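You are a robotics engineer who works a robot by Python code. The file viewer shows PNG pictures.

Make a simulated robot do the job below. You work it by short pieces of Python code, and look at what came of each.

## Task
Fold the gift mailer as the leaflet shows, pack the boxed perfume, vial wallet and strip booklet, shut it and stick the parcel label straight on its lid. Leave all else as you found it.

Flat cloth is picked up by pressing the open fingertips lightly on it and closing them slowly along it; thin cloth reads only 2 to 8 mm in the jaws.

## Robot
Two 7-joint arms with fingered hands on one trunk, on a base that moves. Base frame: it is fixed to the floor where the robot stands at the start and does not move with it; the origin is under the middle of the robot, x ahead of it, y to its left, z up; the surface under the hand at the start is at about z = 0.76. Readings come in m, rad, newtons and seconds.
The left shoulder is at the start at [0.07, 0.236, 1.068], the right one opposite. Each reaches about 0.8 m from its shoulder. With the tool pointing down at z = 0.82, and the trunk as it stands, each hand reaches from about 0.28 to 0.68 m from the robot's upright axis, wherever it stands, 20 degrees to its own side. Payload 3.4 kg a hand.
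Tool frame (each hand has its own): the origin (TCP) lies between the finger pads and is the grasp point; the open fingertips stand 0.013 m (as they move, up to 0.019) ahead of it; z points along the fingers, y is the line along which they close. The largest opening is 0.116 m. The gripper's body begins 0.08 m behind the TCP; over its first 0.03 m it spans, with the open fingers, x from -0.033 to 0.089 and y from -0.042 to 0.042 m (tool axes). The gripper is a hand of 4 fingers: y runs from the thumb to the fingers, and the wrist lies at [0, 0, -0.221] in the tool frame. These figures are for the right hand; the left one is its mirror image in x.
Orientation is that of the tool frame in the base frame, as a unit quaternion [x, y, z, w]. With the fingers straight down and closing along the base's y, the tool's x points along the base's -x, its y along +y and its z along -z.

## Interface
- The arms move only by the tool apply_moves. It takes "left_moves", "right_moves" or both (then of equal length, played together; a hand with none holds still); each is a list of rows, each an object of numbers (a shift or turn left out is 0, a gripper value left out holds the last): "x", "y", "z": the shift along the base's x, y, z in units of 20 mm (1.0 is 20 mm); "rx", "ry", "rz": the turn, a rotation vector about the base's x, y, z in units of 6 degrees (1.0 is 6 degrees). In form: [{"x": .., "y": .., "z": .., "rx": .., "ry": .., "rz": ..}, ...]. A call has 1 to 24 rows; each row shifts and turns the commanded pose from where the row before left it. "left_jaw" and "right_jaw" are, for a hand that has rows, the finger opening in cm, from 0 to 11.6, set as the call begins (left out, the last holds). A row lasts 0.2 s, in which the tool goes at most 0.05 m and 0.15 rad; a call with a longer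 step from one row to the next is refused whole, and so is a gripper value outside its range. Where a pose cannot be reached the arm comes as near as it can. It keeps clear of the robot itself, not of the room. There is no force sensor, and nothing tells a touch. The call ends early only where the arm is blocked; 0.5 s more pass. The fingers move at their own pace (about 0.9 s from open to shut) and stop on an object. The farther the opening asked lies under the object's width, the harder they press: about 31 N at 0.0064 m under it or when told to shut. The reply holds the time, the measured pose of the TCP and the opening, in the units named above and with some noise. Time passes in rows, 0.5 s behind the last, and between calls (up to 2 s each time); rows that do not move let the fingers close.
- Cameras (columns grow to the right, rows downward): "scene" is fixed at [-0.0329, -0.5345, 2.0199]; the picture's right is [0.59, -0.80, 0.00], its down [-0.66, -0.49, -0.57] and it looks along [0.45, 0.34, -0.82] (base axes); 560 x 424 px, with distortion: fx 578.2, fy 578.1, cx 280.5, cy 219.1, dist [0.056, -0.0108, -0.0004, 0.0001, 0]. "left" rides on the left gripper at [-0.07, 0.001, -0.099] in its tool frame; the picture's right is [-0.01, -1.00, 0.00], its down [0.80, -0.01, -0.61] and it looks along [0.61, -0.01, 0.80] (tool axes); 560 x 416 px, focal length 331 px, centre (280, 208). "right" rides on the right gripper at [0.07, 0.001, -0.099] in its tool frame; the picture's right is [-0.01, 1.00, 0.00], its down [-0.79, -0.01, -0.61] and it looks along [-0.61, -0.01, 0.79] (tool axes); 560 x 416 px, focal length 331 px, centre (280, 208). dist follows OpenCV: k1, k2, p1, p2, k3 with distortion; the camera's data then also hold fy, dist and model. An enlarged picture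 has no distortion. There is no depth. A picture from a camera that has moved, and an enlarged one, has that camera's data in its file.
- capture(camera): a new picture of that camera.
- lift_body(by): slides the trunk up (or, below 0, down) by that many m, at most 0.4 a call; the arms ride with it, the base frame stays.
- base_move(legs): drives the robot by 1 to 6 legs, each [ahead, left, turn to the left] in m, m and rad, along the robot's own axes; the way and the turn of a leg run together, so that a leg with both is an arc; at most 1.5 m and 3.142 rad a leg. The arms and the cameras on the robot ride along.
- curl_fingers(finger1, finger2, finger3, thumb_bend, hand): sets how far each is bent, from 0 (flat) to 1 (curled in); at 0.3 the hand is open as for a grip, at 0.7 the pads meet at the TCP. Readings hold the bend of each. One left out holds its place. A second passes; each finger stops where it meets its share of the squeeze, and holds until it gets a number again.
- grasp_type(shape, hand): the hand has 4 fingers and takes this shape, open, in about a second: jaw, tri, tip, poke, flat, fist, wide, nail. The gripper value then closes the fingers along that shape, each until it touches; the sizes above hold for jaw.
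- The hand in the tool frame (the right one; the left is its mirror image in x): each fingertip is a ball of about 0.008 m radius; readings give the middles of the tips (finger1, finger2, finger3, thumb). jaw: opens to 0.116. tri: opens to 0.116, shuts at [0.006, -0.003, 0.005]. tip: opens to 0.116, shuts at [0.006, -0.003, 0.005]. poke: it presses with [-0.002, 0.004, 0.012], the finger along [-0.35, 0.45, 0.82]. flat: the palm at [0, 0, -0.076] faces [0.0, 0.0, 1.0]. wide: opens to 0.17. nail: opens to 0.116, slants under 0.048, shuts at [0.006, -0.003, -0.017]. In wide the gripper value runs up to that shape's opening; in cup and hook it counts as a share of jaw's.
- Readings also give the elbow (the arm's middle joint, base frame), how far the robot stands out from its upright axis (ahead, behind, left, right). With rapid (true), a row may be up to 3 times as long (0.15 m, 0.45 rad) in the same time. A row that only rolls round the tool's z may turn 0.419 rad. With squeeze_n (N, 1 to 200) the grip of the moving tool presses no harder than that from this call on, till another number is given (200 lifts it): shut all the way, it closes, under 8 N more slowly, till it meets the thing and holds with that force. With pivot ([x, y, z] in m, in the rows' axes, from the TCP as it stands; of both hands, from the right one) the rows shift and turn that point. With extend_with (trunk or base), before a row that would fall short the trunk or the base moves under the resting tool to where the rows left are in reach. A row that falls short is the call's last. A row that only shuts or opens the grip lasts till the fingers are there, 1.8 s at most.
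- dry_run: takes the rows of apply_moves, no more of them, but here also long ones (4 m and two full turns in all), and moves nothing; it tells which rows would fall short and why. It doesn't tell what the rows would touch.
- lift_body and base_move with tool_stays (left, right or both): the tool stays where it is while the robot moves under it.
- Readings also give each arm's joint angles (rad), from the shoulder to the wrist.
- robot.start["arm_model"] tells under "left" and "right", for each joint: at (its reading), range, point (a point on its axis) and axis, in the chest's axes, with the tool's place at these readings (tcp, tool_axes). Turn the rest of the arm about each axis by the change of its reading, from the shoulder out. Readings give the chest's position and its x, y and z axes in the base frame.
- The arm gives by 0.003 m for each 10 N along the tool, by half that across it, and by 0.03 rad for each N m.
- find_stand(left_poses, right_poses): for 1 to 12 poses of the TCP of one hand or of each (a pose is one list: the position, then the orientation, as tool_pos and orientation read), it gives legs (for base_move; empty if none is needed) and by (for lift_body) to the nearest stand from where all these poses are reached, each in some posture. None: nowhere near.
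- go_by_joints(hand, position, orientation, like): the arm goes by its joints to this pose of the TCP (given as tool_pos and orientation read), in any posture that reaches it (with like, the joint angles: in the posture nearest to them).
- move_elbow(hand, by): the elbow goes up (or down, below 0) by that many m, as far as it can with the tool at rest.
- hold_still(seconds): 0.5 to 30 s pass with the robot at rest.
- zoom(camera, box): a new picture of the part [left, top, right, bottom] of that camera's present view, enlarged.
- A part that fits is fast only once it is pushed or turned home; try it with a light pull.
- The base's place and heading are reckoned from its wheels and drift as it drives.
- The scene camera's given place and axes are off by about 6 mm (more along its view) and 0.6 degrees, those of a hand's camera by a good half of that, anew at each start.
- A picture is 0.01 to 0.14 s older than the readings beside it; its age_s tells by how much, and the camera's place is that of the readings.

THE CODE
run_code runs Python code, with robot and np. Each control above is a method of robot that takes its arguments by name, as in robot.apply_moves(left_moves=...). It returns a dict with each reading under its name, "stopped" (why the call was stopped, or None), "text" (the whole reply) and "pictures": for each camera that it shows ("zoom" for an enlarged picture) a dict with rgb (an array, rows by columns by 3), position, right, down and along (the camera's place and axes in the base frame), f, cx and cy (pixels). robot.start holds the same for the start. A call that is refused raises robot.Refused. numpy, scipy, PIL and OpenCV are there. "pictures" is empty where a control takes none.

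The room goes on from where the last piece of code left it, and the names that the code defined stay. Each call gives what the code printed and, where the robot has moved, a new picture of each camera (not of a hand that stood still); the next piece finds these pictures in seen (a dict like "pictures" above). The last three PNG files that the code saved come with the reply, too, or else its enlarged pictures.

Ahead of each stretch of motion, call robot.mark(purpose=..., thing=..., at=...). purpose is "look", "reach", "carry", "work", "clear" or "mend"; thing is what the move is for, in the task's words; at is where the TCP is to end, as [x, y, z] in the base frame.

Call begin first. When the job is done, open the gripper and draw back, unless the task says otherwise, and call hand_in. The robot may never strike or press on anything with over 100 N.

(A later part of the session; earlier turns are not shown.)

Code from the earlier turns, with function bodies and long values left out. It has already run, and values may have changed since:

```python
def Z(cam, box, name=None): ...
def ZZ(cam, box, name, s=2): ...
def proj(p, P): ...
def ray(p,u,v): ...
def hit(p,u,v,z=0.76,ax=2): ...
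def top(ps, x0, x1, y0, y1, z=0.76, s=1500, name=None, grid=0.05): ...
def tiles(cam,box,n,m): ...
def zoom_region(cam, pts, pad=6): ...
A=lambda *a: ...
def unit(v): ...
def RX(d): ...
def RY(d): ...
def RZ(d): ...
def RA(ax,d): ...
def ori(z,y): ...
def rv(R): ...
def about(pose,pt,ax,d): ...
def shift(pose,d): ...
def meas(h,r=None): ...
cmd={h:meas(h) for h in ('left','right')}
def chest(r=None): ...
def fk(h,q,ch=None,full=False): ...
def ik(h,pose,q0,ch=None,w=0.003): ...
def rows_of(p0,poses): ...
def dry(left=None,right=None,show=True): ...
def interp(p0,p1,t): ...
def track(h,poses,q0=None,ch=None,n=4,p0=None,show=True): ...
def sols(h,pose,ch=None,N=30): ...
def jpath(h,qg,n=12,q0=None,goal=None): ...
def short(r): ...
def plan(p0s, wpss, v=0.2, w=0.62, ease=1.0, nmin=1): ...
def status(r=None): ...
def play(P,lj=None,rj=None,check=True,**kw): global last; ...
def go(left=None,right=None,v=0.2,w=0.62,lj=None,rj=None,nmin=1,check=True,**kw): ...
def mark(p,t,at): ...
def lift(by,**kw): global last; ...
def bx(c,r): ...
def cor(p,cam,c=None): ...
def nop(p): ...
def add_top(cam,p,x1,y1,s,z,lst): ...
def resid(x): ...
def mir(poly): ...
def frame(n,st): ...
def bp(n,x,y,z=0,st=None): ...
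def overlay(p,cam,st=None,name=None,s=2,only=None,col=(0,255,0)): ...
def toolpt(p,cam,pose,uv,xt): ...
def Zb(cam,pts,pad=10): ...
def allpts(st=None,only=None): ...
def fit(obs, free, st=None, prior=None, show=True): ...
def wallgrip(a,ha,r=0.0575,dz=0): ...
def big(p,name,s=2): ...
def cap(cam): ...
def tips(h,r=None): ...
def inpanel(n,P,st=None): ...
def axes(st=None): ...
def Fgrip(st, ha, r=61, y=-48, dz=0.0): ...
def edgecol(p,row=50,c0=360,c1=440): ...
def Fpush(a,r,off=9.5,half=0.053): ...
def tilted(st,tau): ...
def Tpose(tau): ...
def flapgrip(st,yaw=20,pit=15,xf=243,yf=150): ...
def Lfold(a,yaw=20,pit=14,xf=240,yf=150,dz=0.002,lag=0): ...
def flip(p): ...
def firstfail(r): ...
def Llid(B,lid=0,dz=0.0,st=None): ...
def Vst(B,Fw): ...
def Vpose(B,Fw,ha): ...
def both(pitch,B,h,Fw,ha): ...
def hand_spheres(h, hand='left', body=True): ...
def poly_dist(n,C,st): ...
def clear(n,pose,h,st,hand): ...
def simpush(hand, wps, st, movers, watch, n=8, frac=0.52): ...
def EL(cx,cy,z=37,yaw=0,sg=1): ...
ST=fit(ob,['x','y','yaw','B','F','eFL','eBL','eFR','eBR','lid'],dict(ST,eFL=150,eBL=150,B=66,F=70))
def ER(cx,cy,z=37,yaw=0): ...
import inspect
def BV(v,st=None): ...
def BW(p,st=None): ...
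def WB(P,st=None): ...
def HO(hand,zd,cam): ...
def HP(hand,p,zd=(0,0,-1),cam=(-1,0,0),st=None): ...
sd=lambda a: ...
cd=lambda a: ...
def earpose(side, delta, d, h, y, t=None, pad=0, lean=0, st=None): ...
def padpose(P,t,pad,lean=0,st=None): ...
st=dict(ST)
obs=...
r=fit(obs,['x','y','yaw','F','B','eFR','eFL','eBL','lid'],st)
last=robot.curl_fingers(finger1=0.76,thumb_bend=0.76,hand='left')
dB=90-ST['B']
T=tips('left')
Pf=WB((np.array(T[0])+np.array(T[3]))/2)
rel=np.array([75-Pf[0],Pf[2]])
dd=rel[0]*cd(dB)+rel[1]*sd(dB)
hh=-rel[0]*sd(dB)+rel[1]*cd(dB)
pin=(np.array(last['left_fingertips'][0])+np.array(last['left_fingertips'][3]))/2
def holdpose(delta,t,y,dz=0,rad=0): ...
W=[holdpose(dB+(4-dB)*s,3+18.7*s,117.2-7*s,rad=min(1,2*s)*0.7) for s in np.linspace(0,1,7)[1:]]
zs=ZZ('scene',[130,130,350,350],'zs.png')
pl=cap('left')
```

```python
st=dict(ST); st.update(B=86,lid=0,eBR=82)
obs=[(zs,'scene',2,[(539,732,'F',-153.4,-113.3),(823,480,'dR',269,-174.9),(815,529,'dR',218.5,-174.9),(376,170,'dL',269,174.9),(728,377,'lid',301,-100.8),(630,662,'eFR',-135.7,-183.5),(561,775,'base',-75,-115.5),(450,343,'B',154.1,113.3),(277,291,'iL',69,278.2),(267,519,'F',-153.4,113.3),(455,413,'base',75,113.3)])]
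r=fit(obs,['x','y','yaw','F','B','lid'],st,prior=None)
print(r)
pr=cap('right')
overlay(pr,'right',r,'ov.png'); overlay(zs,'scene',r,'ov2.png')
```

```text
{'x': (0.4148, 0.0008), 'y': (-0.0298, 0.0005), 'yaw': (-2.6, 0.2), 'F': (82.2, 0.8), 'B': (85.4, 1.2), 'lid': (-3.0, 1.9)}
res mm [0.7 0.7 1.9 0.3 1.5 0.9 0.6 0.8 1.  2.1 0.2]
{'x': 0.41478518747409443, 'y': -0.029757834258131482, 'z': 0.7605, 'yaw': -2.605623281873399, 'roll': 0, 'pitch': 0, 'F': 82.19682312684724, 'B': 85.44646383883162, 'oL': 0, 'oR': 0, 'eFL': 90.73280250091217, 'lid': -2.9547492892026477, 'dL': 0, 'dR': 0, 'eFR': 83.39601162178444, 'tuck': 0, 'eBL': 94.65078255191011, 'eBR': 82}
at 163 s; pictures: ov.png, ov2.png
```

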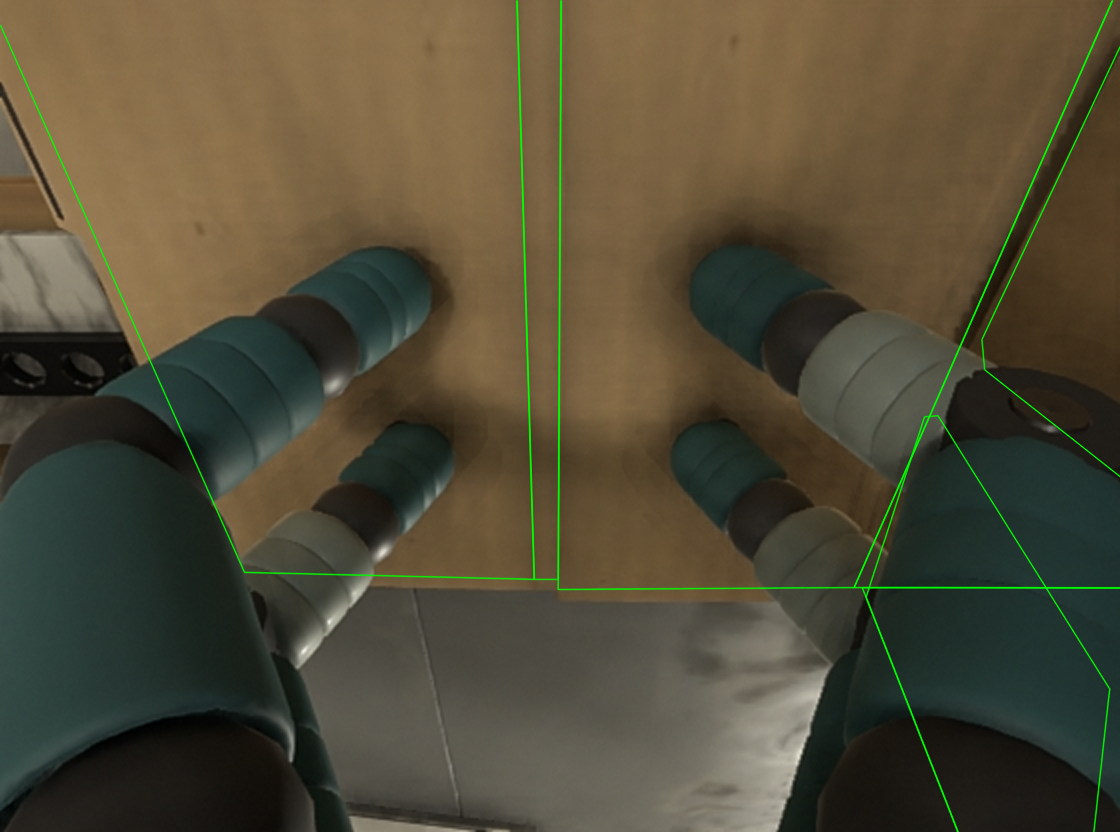

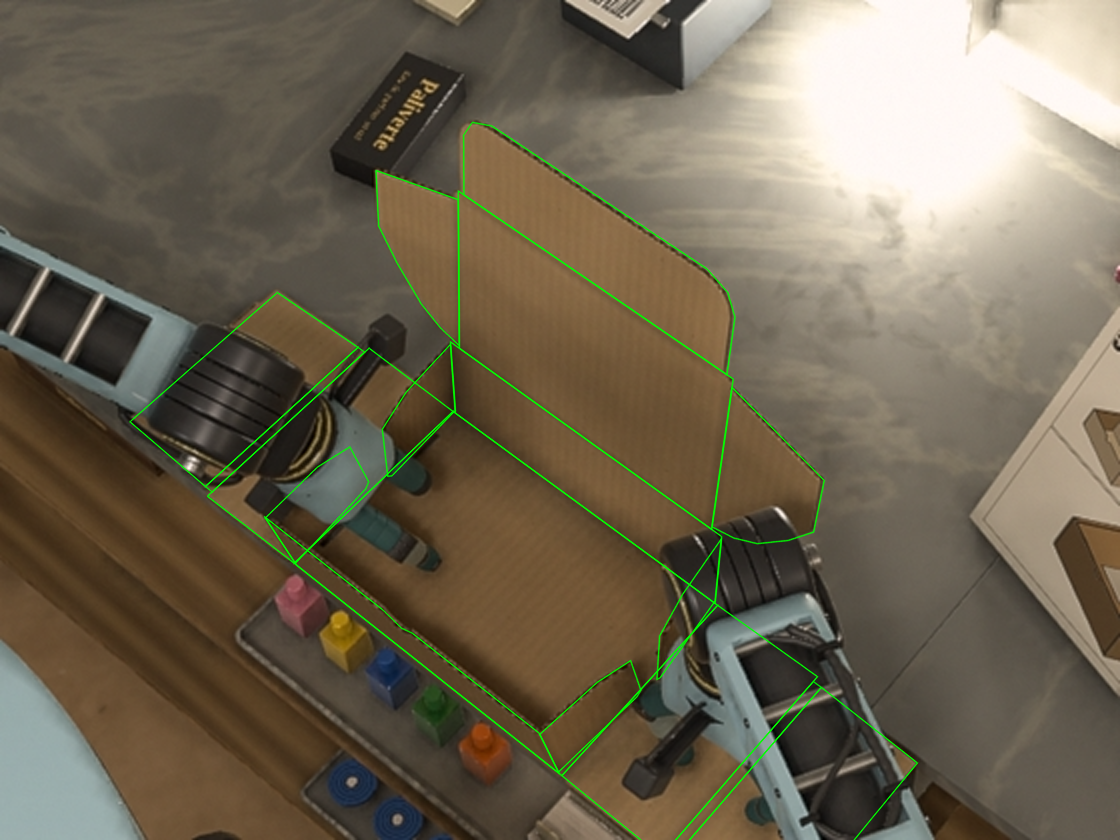

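```python
ST.update(r); ST.update(x=0.4148,y=-0.0290,F=83,B=85,lid=-2)
def side(u,p,x=-4,hU=57,sg=-1,hand='right',cam=(-1,0,0),st=None):
    # pose from upper-tip centre u=(y',z), pitch p
    zd=np.array([0,-sg*cd(p),-sd(p)]); up=np.array([0,-sg*sd(p),cd(p)])
    P=np.array([x,sg*u[0],u[1]])-5*zd-hU*up
    return HP(hand,P,zd,cam,st)
pol=lambda r,a:(115.5+r*cd(a),r*sd(a))
about_low=lambda p,lo=(125,60),s=70:(lo[0]-s*sd(p),lo[1]+s*cd(p))
appr=[side((150,42),82),side((225,55),55),side((290,25),25),side((297,-17),10)]
ins=[side((262,-17),10)]
liftA=[side(pol(146,8),10),side(pol(145,28),10),side(pol(141,45),10)]
liftB=[side(pol(136,60),11),side(pol(133,75),13),side(pol(131,88),20),side(pol(126,98),28),side(about_low(34),34)]
roll=[side(about_low(p),p) for p in (48,62,76,90)]+[side((55,35),90)]
for n,W in [('appr',appr),('ins',ins),('A',liftA),('B',liftB),('roll',roll)]: print(n,[WB(w[0]).round(0).tolist() for w in W])
dry(right=appr+ins+liftA+liftB+roll)
print([w[0].round(3) for w in appr+ins])
print([(w[0]-0.221*w[1][:,2]).round(3) for w in appr+ins])
```

```text
appr [[-4.0, -207.0, 39.0], [-4.0, -275.0, 26.0], [-4.0, -319.0, -25.0], [-4.0, -312.0, -72.0]]
ins [[-4.0, -277.0, -72.0]]
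A [[-4.0, -275.0, -35.0], [-4.0, -258.0, 13.0], [-4.0, -230.0, 44.0]]
B [[-4.0, -199.0, 63.0], [-4.0, -168.0, 74.0], [-4.0, -144.0, 79.0], [-4.0, -129.0, 77.0], [-4.0, -122.0, 74.0]]
roll [[-4.0, -119.0, 72.0], [-4.0, -116.0, 71.0], [-4.0, -114.0, 68.0], [-4.0, -112.0, 65.0], [-4.0, -112.0, 40.0]]
right hand would fall short: row 4 (row 4: joint 5 at its end (1 is at the shoulder); short by 0.005 m and 0.017 rad; another posture of the arm reaches the last pose; with extend_with the robot looks for a place from which the rows are in reach)
right fingertips at the last pose, as now bent (base frame): [[0.386, -0.11, 0.798], [0.424, -0.111, 0.797], [0.421, -0.171, 0.797], [0.383, -0.169, 0.797]]
[array([ 0.401, -0.236,  0.8  ]), array([ 0.398, -0.303,  0.787]), array([ 0.396, -0.347,  0.736]), array([ 0.397, -0.34 ,  0.688]), array([ 0.398, -0.305,  0.688])]
[array([ 0.4  , -0.266,  1.018]), array([ 0.393, -0.43 ,  0.968]), array([ 0.387, -0.547,  0.829]), array([ 0.387, -0.558,  0.727]), array([ 0.388, -0.523,  0.727])]
at 163 s; pictures: scene
```

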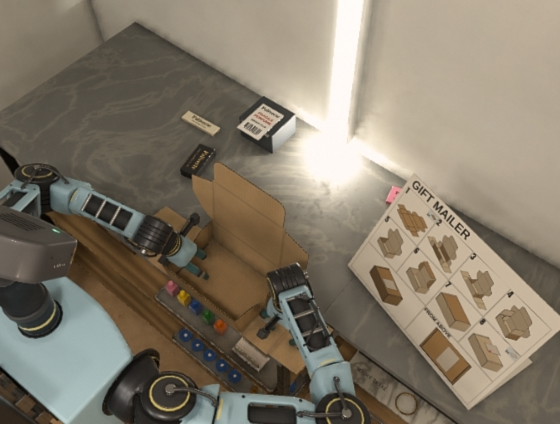

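```python
am=robot.start['arm_model']['right']
print([j['range'] for j in (am['joints'] if isinstance(am,dict) and 'joints' in am else am)] if not isinstance(am,dict) or 'joints' in am else am.keys())
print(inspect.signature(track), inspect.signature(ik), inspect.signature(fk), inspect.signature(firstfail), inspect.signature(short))
for p in (12,15,18,22,26):
    W=[side((150,42),82),side((225,55),55),side((290,25),max(p,28)),side((297,-20),p),side((262,-20),p),side(pol(146,8),p),side(pol(145,28),p),side(pol(141,45),p),side(pol(136,60),p),side(pol(133,75),p),side(pol(131,88),max(p,20))]
    print(p,end=' '); dry(right=W)
```

```text
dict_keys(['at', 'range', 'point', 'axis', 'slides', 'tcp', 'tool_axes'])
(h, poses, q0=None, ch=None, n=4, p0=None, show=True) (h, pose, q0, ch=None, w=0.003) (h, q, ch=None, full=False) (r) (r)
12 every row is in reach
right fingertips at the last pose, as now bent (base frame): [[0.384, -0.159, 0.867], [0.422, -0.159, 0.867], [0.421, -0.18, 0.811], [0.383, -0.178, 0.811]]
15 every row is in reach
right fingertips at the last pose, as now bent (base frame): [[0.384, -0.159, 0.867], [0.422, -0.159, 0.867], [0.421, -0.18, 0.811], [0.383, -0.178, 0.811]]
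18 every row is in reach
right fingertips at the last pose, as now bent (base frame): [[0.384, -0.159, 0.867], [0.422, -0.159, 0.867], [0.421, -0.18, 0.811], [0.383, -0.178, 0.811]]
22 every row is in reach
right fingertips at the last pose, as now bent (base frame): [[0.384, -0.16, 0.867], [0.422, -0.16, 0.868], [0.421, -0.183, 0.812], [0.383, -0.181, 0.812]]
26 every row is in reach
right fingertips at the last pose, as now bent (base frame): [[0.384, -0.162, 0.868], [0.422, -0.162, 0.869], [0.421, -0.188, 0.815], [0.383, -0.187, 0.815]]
at 163 s; pictures: scene
```

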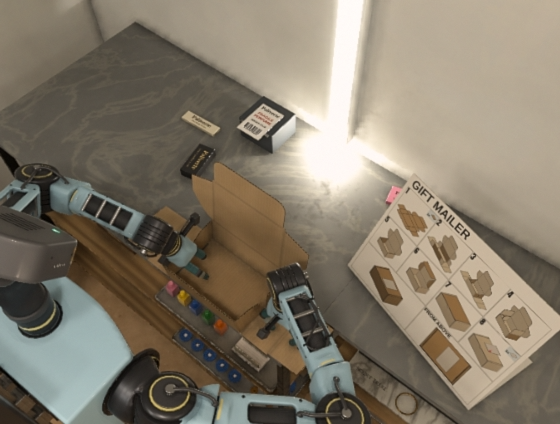

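```python
ps=cor(cap('scene'),'scene')
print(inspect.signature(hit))
for uv in [(352,343),(400,379),(456,421)]:
    try: print(hit(ps,uv[0],uv[1],0.76))
    except Exception as e: print(e)
zz=ZZ('scene',[300,300,470,424],'zz.png')
```

```text
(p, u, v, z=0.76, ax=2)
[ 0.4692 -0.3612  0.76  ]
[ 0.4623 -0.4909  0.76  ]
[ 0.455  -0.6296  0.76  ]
at 163 s; pictures: zz.png
```

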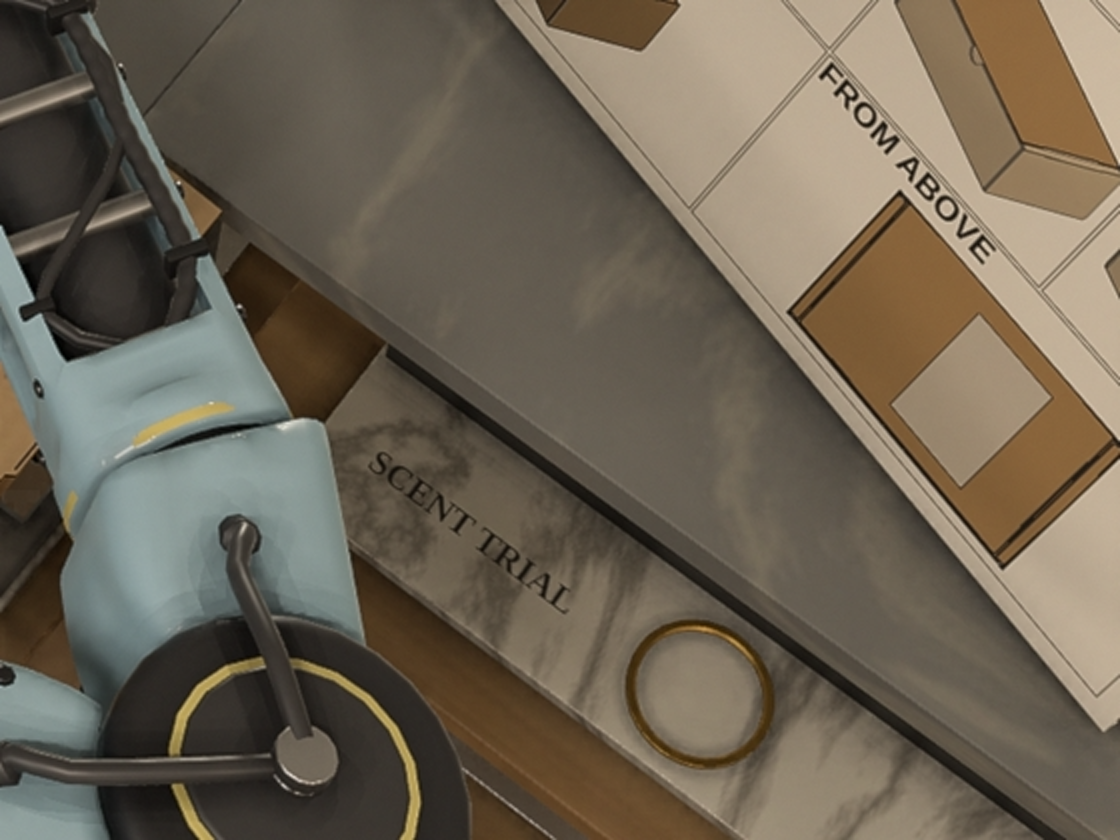

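```python
X0=-8
appr=[side((148,40),84,x=-4),side((225,55),56,x=X0),side((291,24),28,x=X0),side((297,-19),15,x=X0)]
mark('reach','gift mailer right side panel',appr[-1][0])
ok=go(right=appr,rj=1.0,v=0.2,squeeze_n=40); status()
if ok:
    last=robot.curl_fingers(finger1=0.36,finger2=0.36,hand='right'); print(last['right_fingertips'],last['right_bend'])
    print([WB(t).round(1) for t in tips('right')])
pr=cap('right'); overlay(pr,'right',ST,'ov.png')
zs=ZZ('scene',[130,150,370,400],'zs.png')
```

```text
left [0.4154 0.0724 0.7833] err mm [ 1.1 -1.6  5.6] deg [ 0.2 -0.1 -0.3] w 0.0001 q [ 1.01  0.64 -1.41  2.15 -2.42  1.6  -0.19] elb [0.28 0.37 0.97]
right [ 0.3916 -0.3438  0.6882] err mm [-0.8  1.1  0.5] deg [ 0.4 -0.  -0.2] w 0.0098 q [ 0.63  0.91 -1.34  0.6   2.84 -1.67 -2.4 ] elb [ 0.19 -0.43  0.95]
stopped None t 165.7 chest [0.0002, -0.0015, 1.0973] base [-0.0016, -0.0011, -0.0]
[[0.0183, 0.0559, 0.0052], [-0.0187, 0.0562, 0.0047], [-0.019, -0.0133, 0.0035], [0.0192, -0.0129, 0.0054]] [0.37, 0.37, 0.67, 0.67]
[array([ -27.3, -296.2,  -19.4]), array([   9.7, -296.6,  -19. ]), array([  10. , -315.5,  -85.8]), array([ -28.2, -313.6,  -86. ])]
at 167 s; pictures: scene, right, ov.png, zs.png
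```

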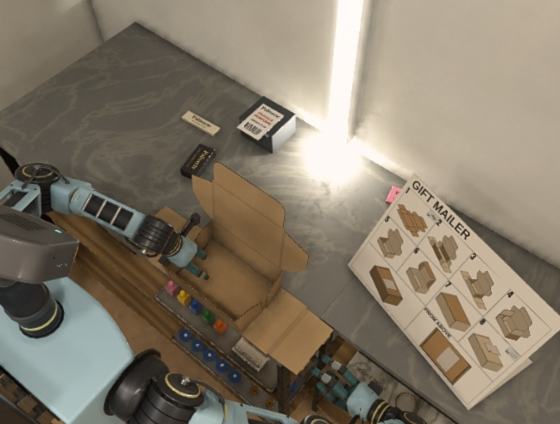

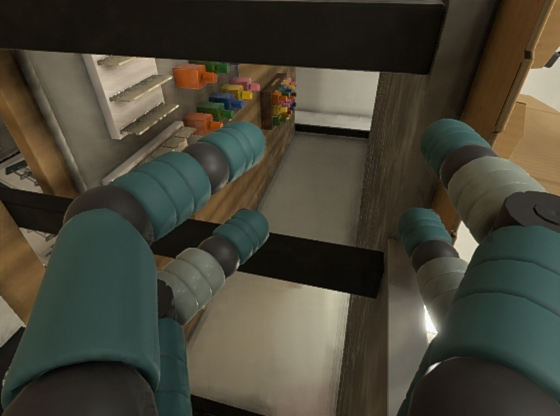

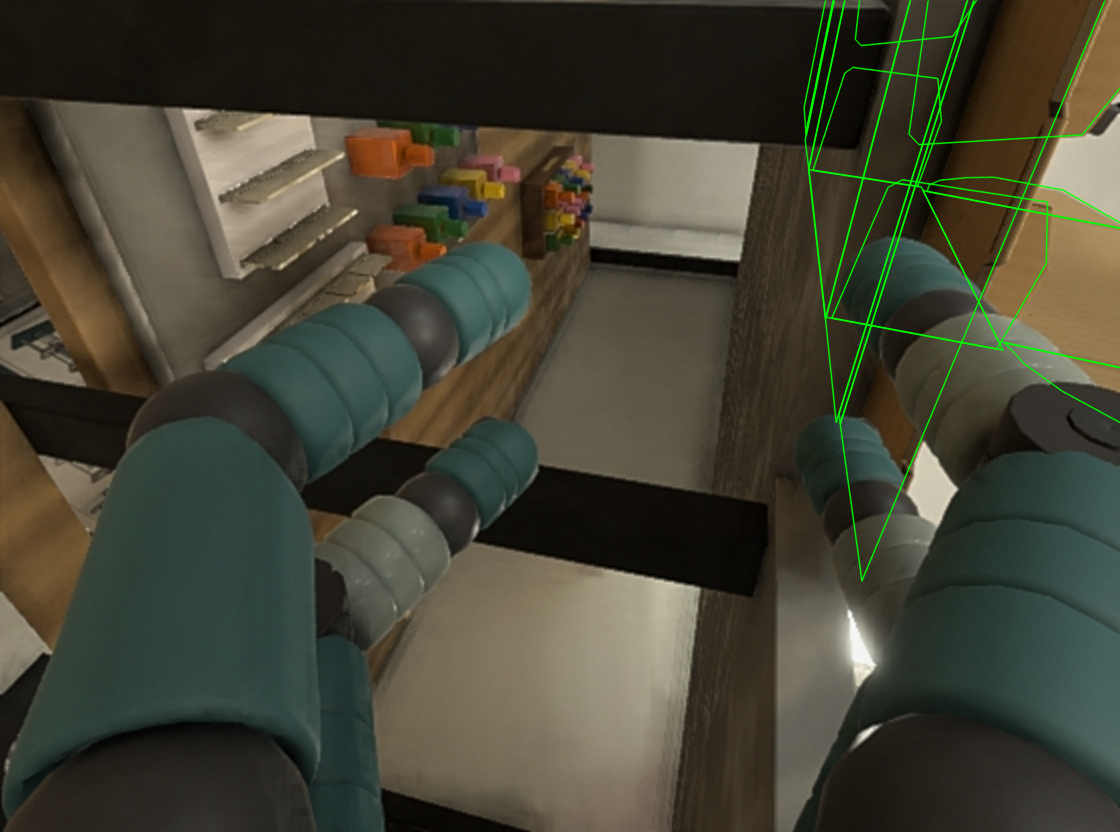

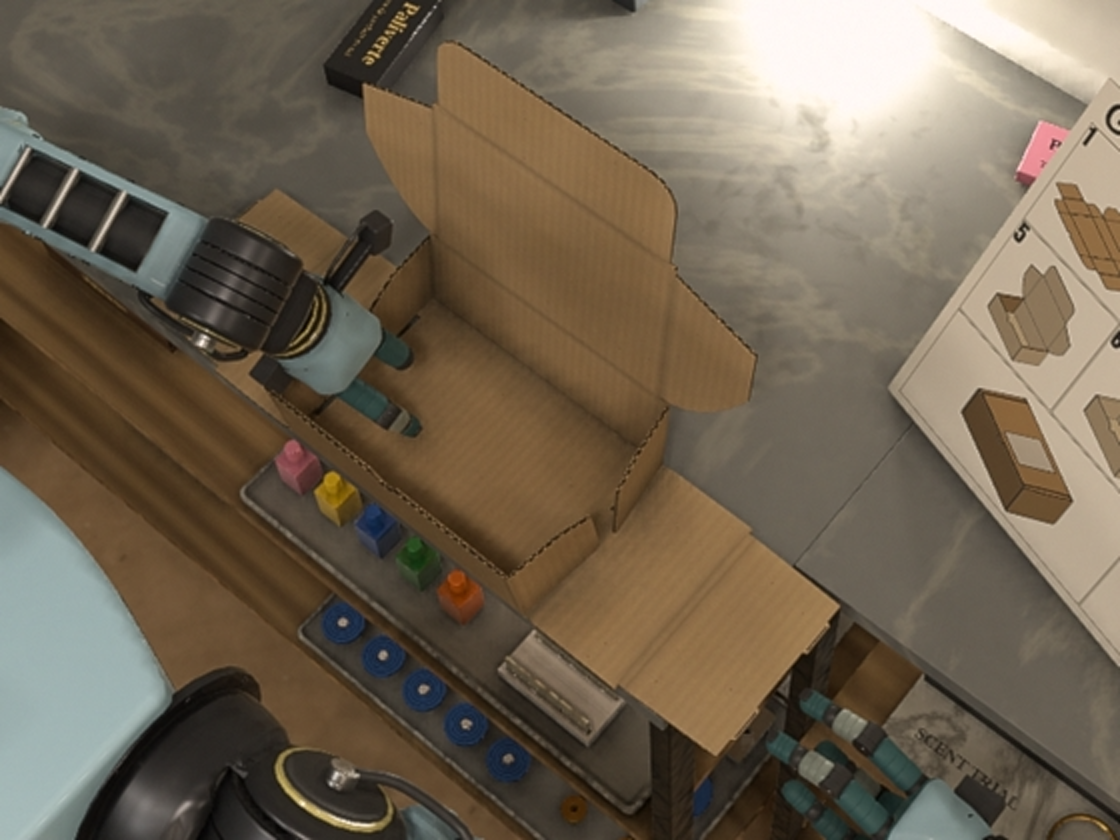

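```python
ins=[side((263,-19),15,x=X0)]
liftA=[side(pol(146.5,4),15,x=X0),side(pol(146,17),15,x=X0),side(pol(145,30),15,x=-7),side(pol(141,45),15,x=-6),side(pol(137,58),15,x=-5)]
mark('work','gift mailer right side wall up',liftA[-1][0])
go(right=ins+liftA,v=0.11); status(); print(last['right_fingertips'],last['left_fingertips'])
pr=cap('right'); big(pr,'right.png')
zs=ZZ('scene',[130,150,370,400],'zs.png')
```

```text
left [0.4153 0.0723 0.7833] err mm [ 1.  -1.7  5.6] deg [ 0.2 -0.1 -0.3] w 0.0001 q [ 1.01  0.63 -1.41  2.15 -2.43  1.59 -0.19] elb [0.27 0.37 0.97]
right [ 0.3998 -0.2373  0.8245] err mm [-0.6 -1.1  1.6] deg [ 0.2 -0.  -0.2] w 0.0545 q [ 0.21  1.26 -0.64  1.62  2.65 -1.2  -1.9 ] elb [ 0.11 -0.49  1.01]
stopped None t 169.6 chest [0.0013, -0.0007, 1.099] base [-0.0016, -0.0011, -0.0]
[[0.0183, 0.0559, 0.0052], [-0.0184, 0.0572, 0.0046], [-0.019, -0.0133, 0.0035], [0.0192, -0.0129, 0.0054]] [[-0.0191, 0.0139, 0.003], [0.0194, 0.0259, 0.0034], [0.0192, -0.0537, 0.005], [-0.0193, 0.0005, 0.0016]]
at 170 s; pictures: scene, right, right.png, zs.png
```

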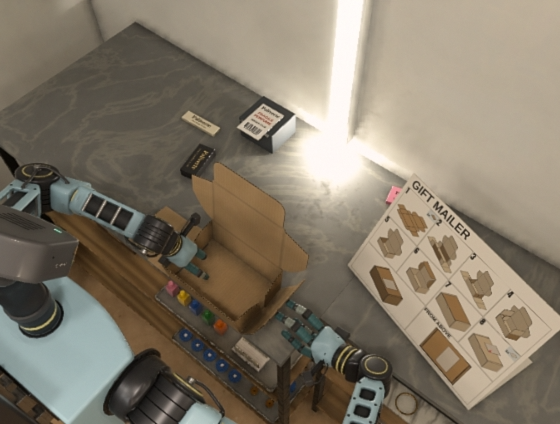

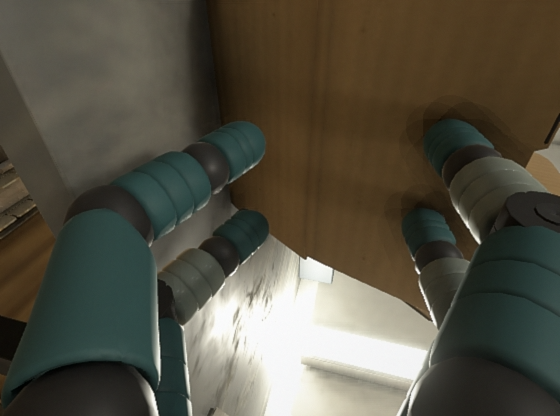

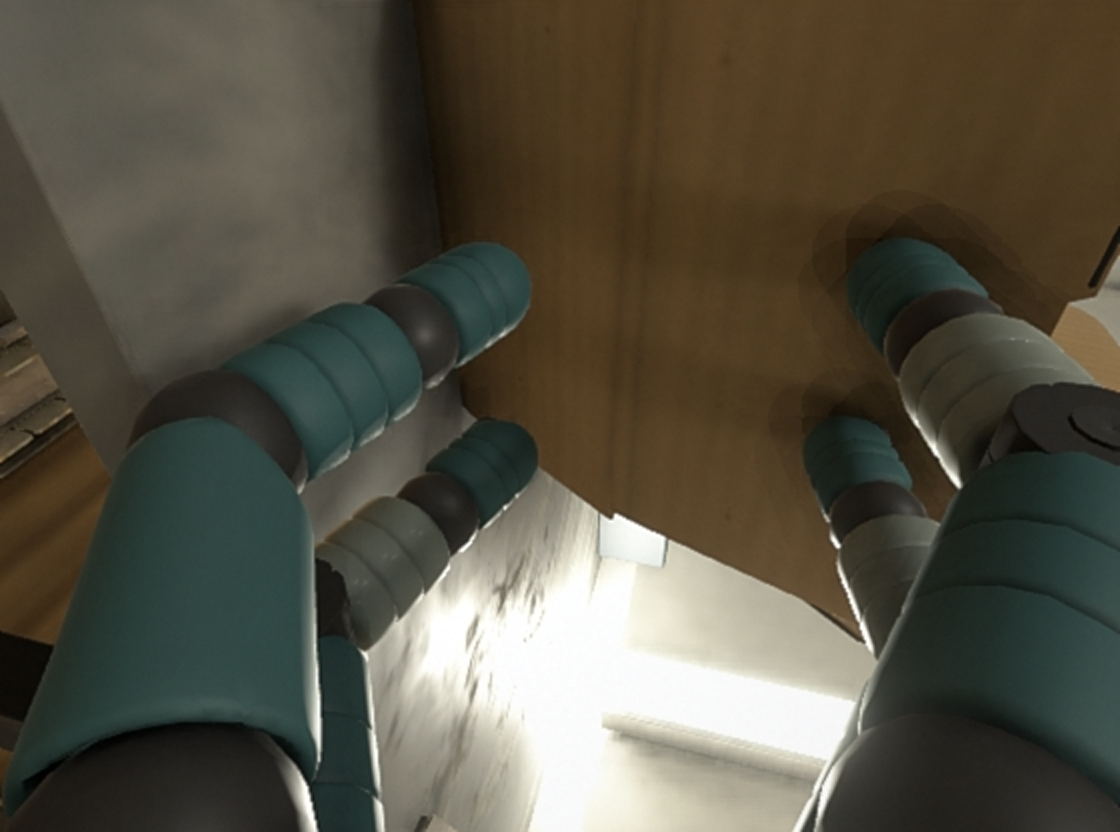

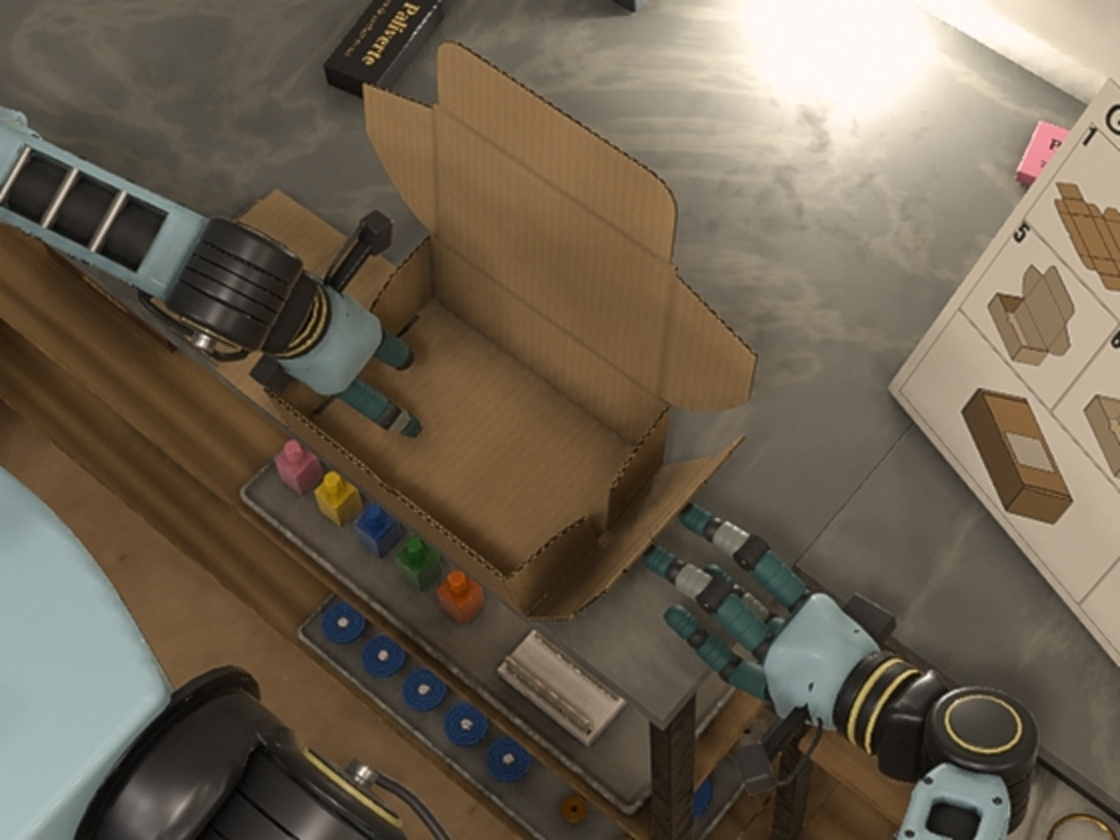

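```python
liftB=[side(pol(134,74),15,x=-4),side(pol(131,88),21,x=-3),side(pol(126,98),28,x=-2),side(about_low(36),36,x=-2)]
mark('work','gift mailer right side wall up',liftB[-1][0])
go(right=liftB,v=0.11); status(); print([WB(t).round(1) for t in tips('right')])
pr=cap('right'); big(pr,'right.png')
zs=ZZ('scene',[170,190,330,350],'zs.png')
st=dict(ST); st.update(oR=90,sR=24,iR=24,eFR=91,eBR=91)
overlay(zs,'scene',st,'ov.png')
```

```text
left [0.4153 0.0723 0.7833] err mm [ 1.  -1.7  5.6] deg [ 0.2 -0.1 -0.3] w 0.0001 q [ 1.01  0.63 -1.41  2.15 -2.43  1.59 -0.19] elb [0.27 0.37 0.97]
right [ 0.4065 -0.1514  0.8357] err mm [-0.8 -1.2  1.7] deg [-0.  -0.3 -0.4] w 0.057 q [ 0.49  1.23 -0.79  1.98  2.06 -0.95 -1.23] elb [ 0.14 -0.49  1.02]
stopped None t 171.7 chest [0.0011, -0.0008, 1.099] base [-0.0016, -0.0011, -0.0]
[array([-22. , -83.8, 120.1]), array([ 15.7, -85.4, 118.9]), array([  16.3, -127.8,   62.5]), array([ -21.9, -125.7,   61.5])]
at 172 s; pictures: scene, right, right.png, zs.png, ov.png
```

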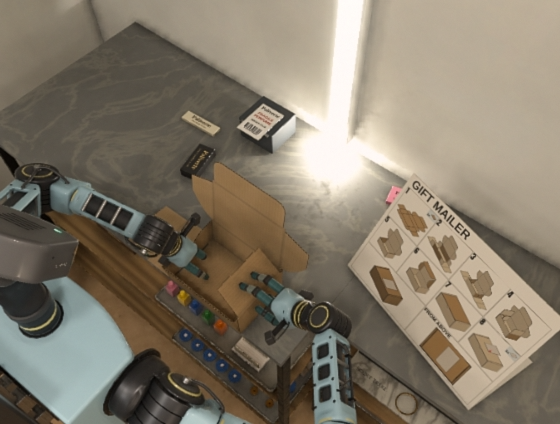

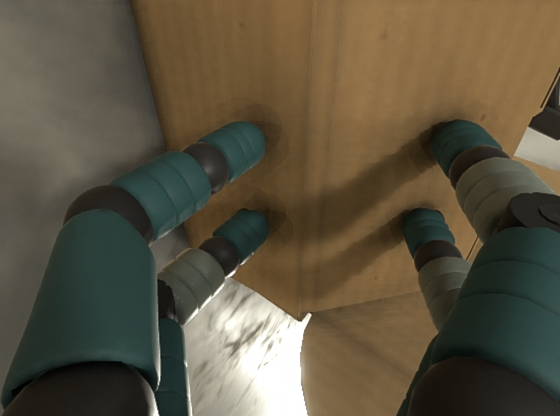

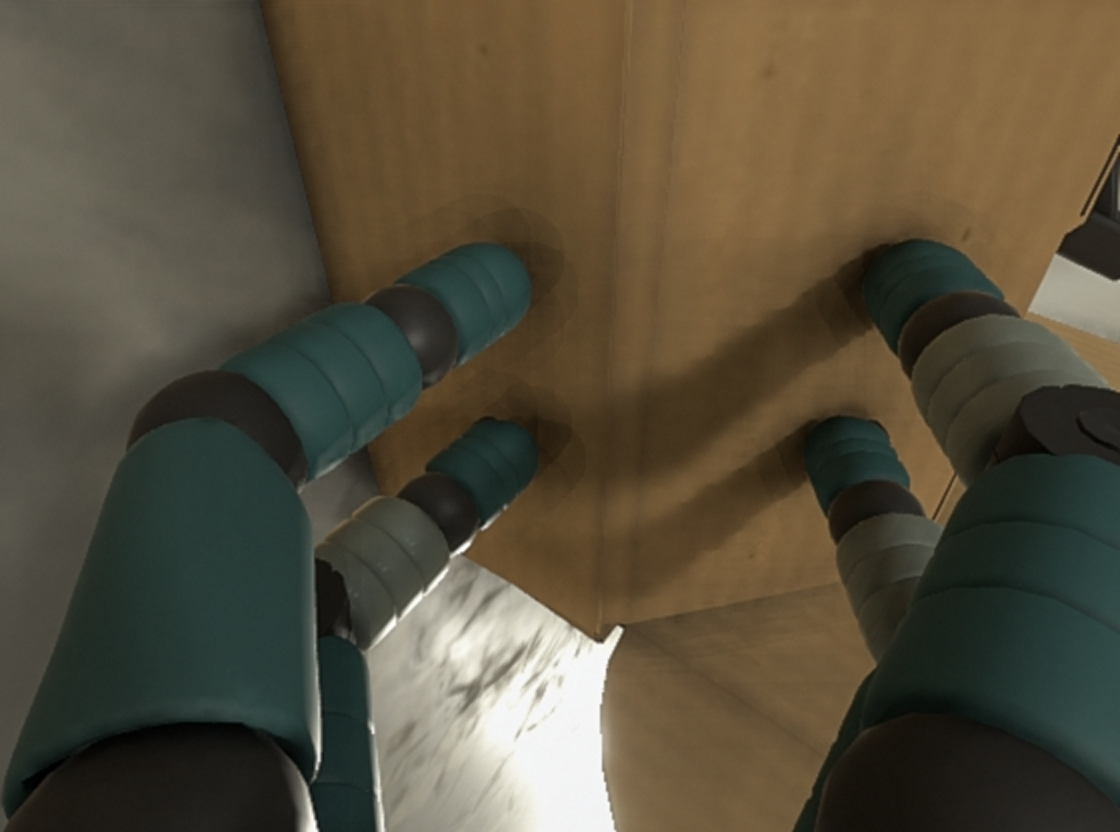

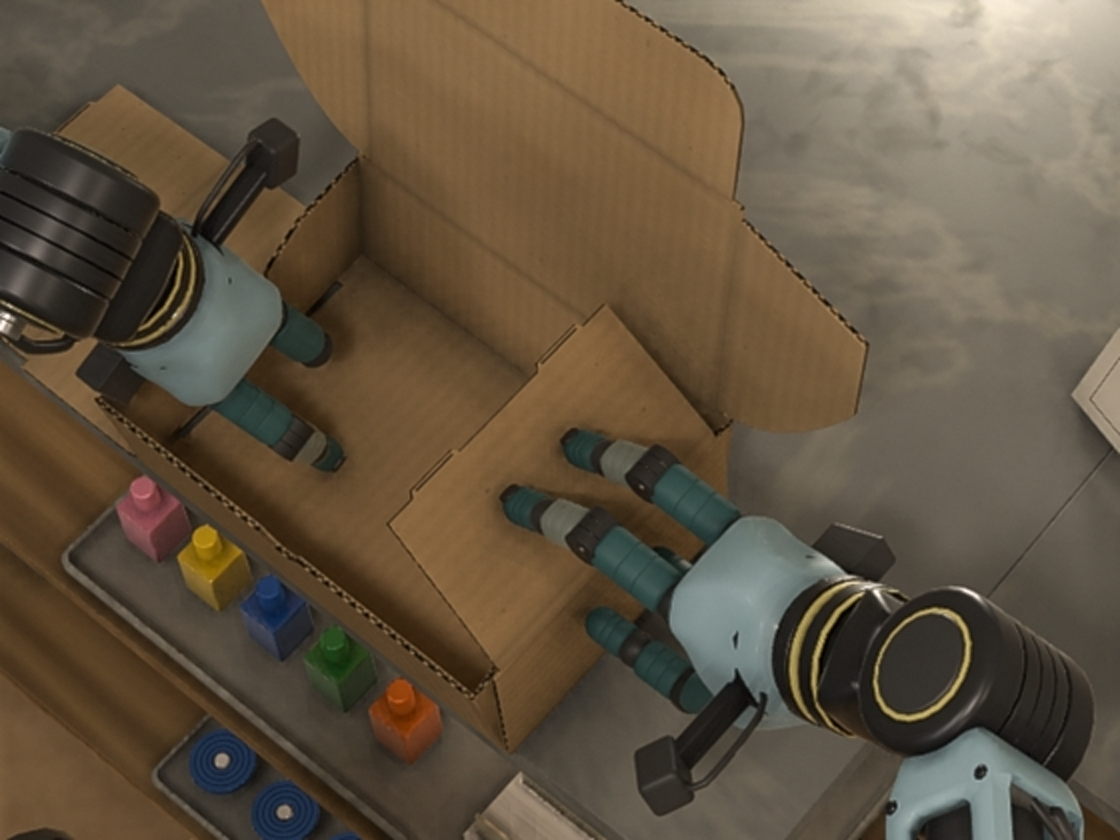

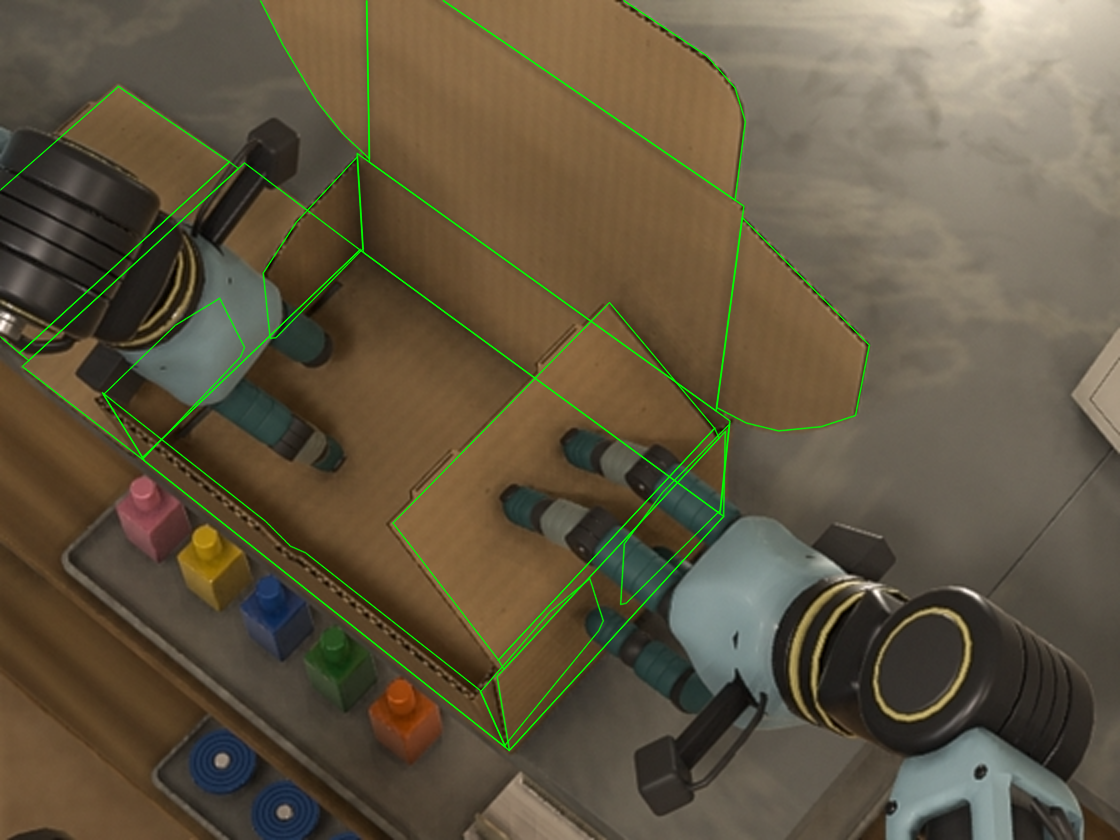

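```python
lo=(124,59)
roll=[side(about_low(p,lo),p,x=-1) for p in (50,64,77,90)]
mark('work','gift mailer right inner wall rolled over the ears',roll[-1][0])
go(right=roll,v=0.1,w=0.55); status(); print([WB(t).round(1) for t in tips('right')])
pr=cap('right'); big(pr,'right.png')
zs=ZZ('scene',[170,190,330,350],'zs.png')
st=dict(ST); st.update(oR=90,sR=61,iR=61,eFR=91,eBR=91)
overlay(pr,'right',st,'ov.png',only=['oR','sR','iR','base','B','F'])
```

```text
left [0.4153 0.0728 0.7832] err mm [ 1.  -1.2  5.5] deg [ 0.2 -0.1 -0.3] w 0.0001 q [ 1.01  0.63 -1.42  2.15 -2.43  1.59 -0.19] elb [0.27 0.37 0.97]
right [ 0.4084 -0.1407  0.8259] err mm [-0.4 -0.9  1.4] deg [ 0.1 -0.2 -0.1] w 0.0572 q [ 1.03  0.76 -1.14  2.04  1.24 -1.76 -0.36] elb [ 0.26 -0.41  1.  ]
stopped None t 174.4 chest [0.0003, -0.0002, 1.1] base [-0.0016, -0.0011, -0.0]
[array([-20.4, -52.6,  60.5]), array([ 17.9, -54.5,  61.6]), array([  17.7, -125.2,   61.9]), array([ -20.5, -124.7,   59.9])]
at 174 s; pictures: scene, right, right.png, zs.png, ov.png
```

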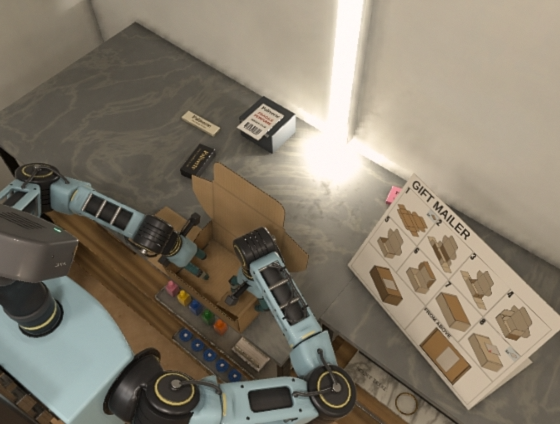

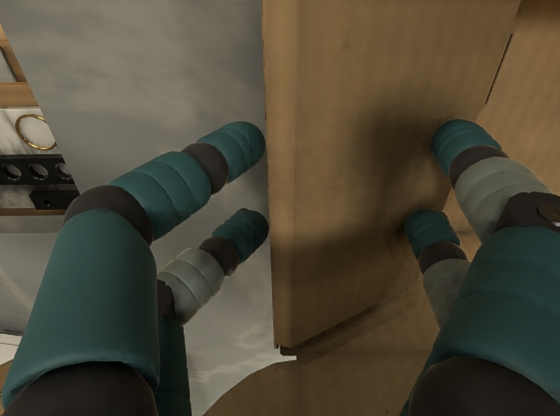

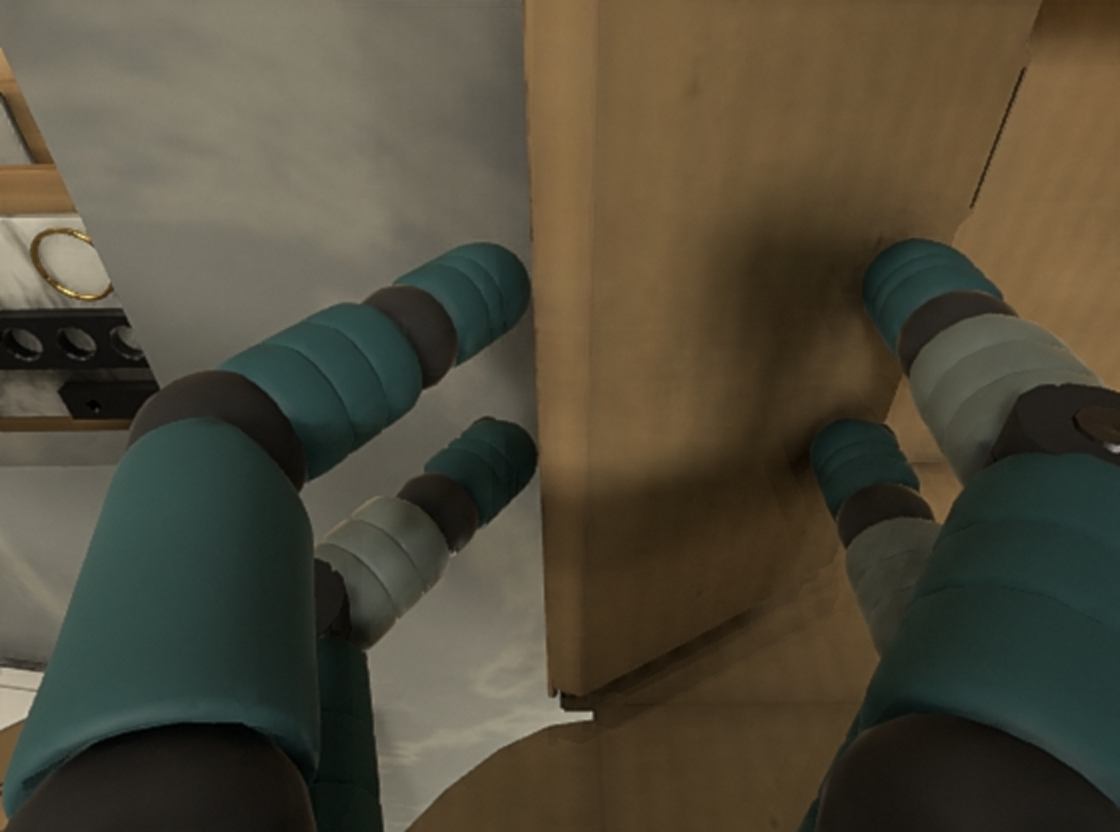

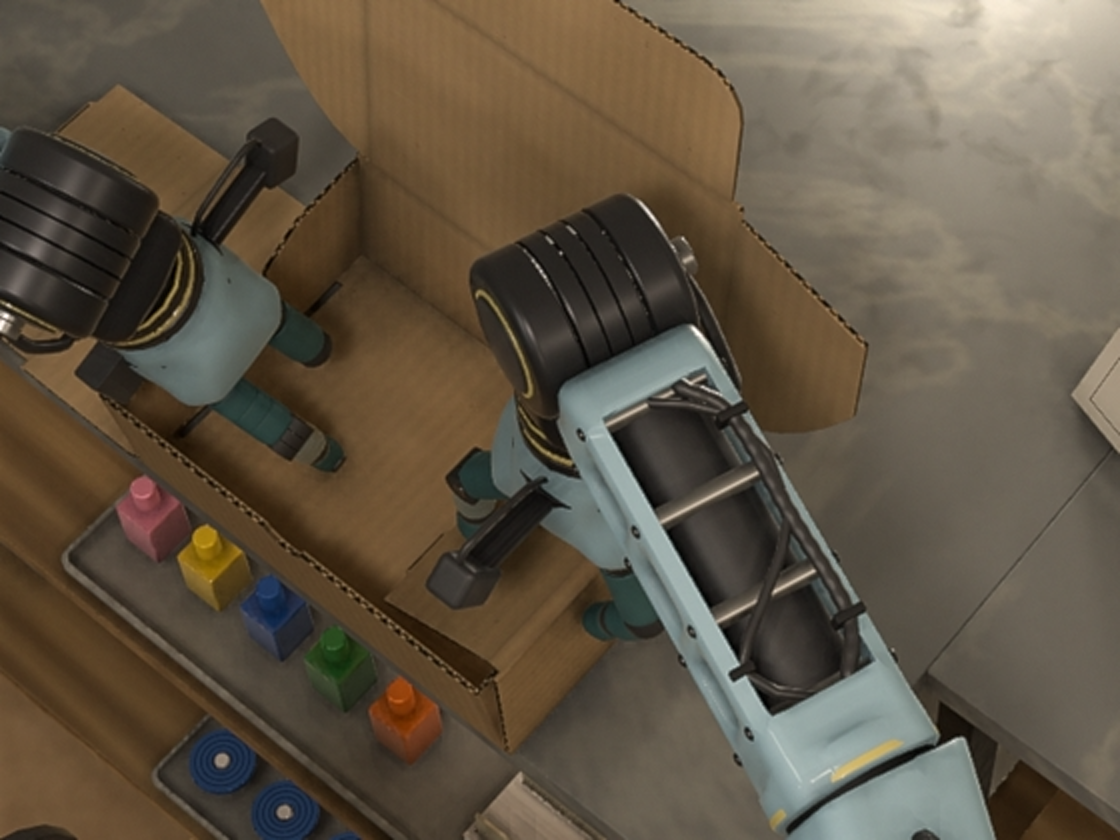

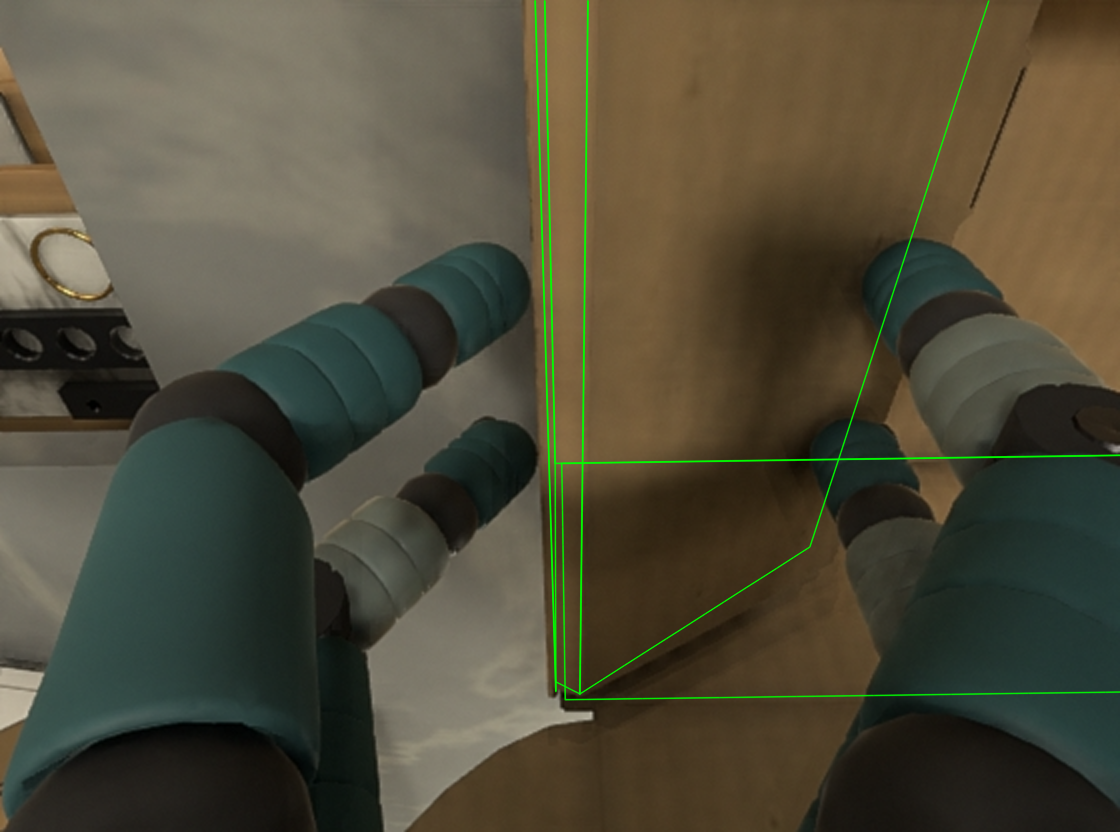

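```python
dn=[side((54,34),90,x=0)]
mark('work','gift mailer right inner wall, tabs into the slots',dn[-1][0])
go(right=dn,v=0.06); status(); print([WB(t).round(1) for t in tips('right')])
pr=cap('right'); big(pr,'right0.png')
last=robot.curl_fingers(finger1=0.72,finger2=0.72,hand='right'); print(last['right_fingertips'],last['right_bend'])
status(); print([WB(t).round(1) for t in tips('right')])
pr=cap('right'); big(pr,'right.png')
zs=ZZ('scene',[170,190,330,350],'zs.png')
```

```text
left [0.4153 0.0728 0.7832] err mm [ 1.  -1.2  5.5] deg [ 0.2 -0.1 -0.3] w 0.0001 q [ 1.01  0.63 -1.42  2.15 -2.43  1.59 -0.19] elb [0.27 0.37 0.97]
right [ 0.4071 -0.141   0.8003] err mm [-2.7 -1.1  0.8] deg [ 0.1 -0.2 -0.1] w 0.056 q [ 0.99  0.76 -1.18  2.01  1.18 -1.71 -0.38] elb [ 0.26 -0.4   0.99]
stopped None t 175.9 chest [0.0003, -0.0001, 1.1] base [-0.0016, -0.0011, -0.0]
[array([-21.5, -53.8,  33.8]), array([ 16.2, -55.6,  35.1]), array([  16.4, -125.6,   36.3]), array([ -21.8, -125.1,   34.3])]
[[0.019, 0.0484, 0.006], [-0.0193, 0.0479, 0.0054], [-0.0188, -0.0133, 0.0043], [0.0192, -0.0129, 0.0054]] [0.42, 0.43, 0.67, 0.67]
left [0.4152 0.0727 0.7832] err mm [ 0.9 -1.3  5.5] deg [ 0.2 -0.1 -0.3] w 0.0001 q [ 1.01  0.63 -1.42  2.15 -2.43  1.59 -0.19] elb [0.27 0.37 0.97]
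right [ 0.407  -0.1408  0.8002] err mm [-2.8 -0.9  0.7] deg [-0.  -0.2 -0. ] w 0.0469 q [ 0.99  0.75 -1.18  2.01  1.18 -1.72 -0.38] elb [ 0.26 -0.41  0.99]
stopped None t 177.0 chest [0.0004, -0.0004, 1.1] base [-0.0016, -0.0011, -0.0]
[array([-21.7, -63.6,  33.6]), array([ 16.6, -64.1,  34.4]), array([  16.1, -125.3,   35.5]), array([ -21.9, -124.9,   34.2])]
at 177 s; pictures: scene, right, right0.png, right.png, zs.png
```

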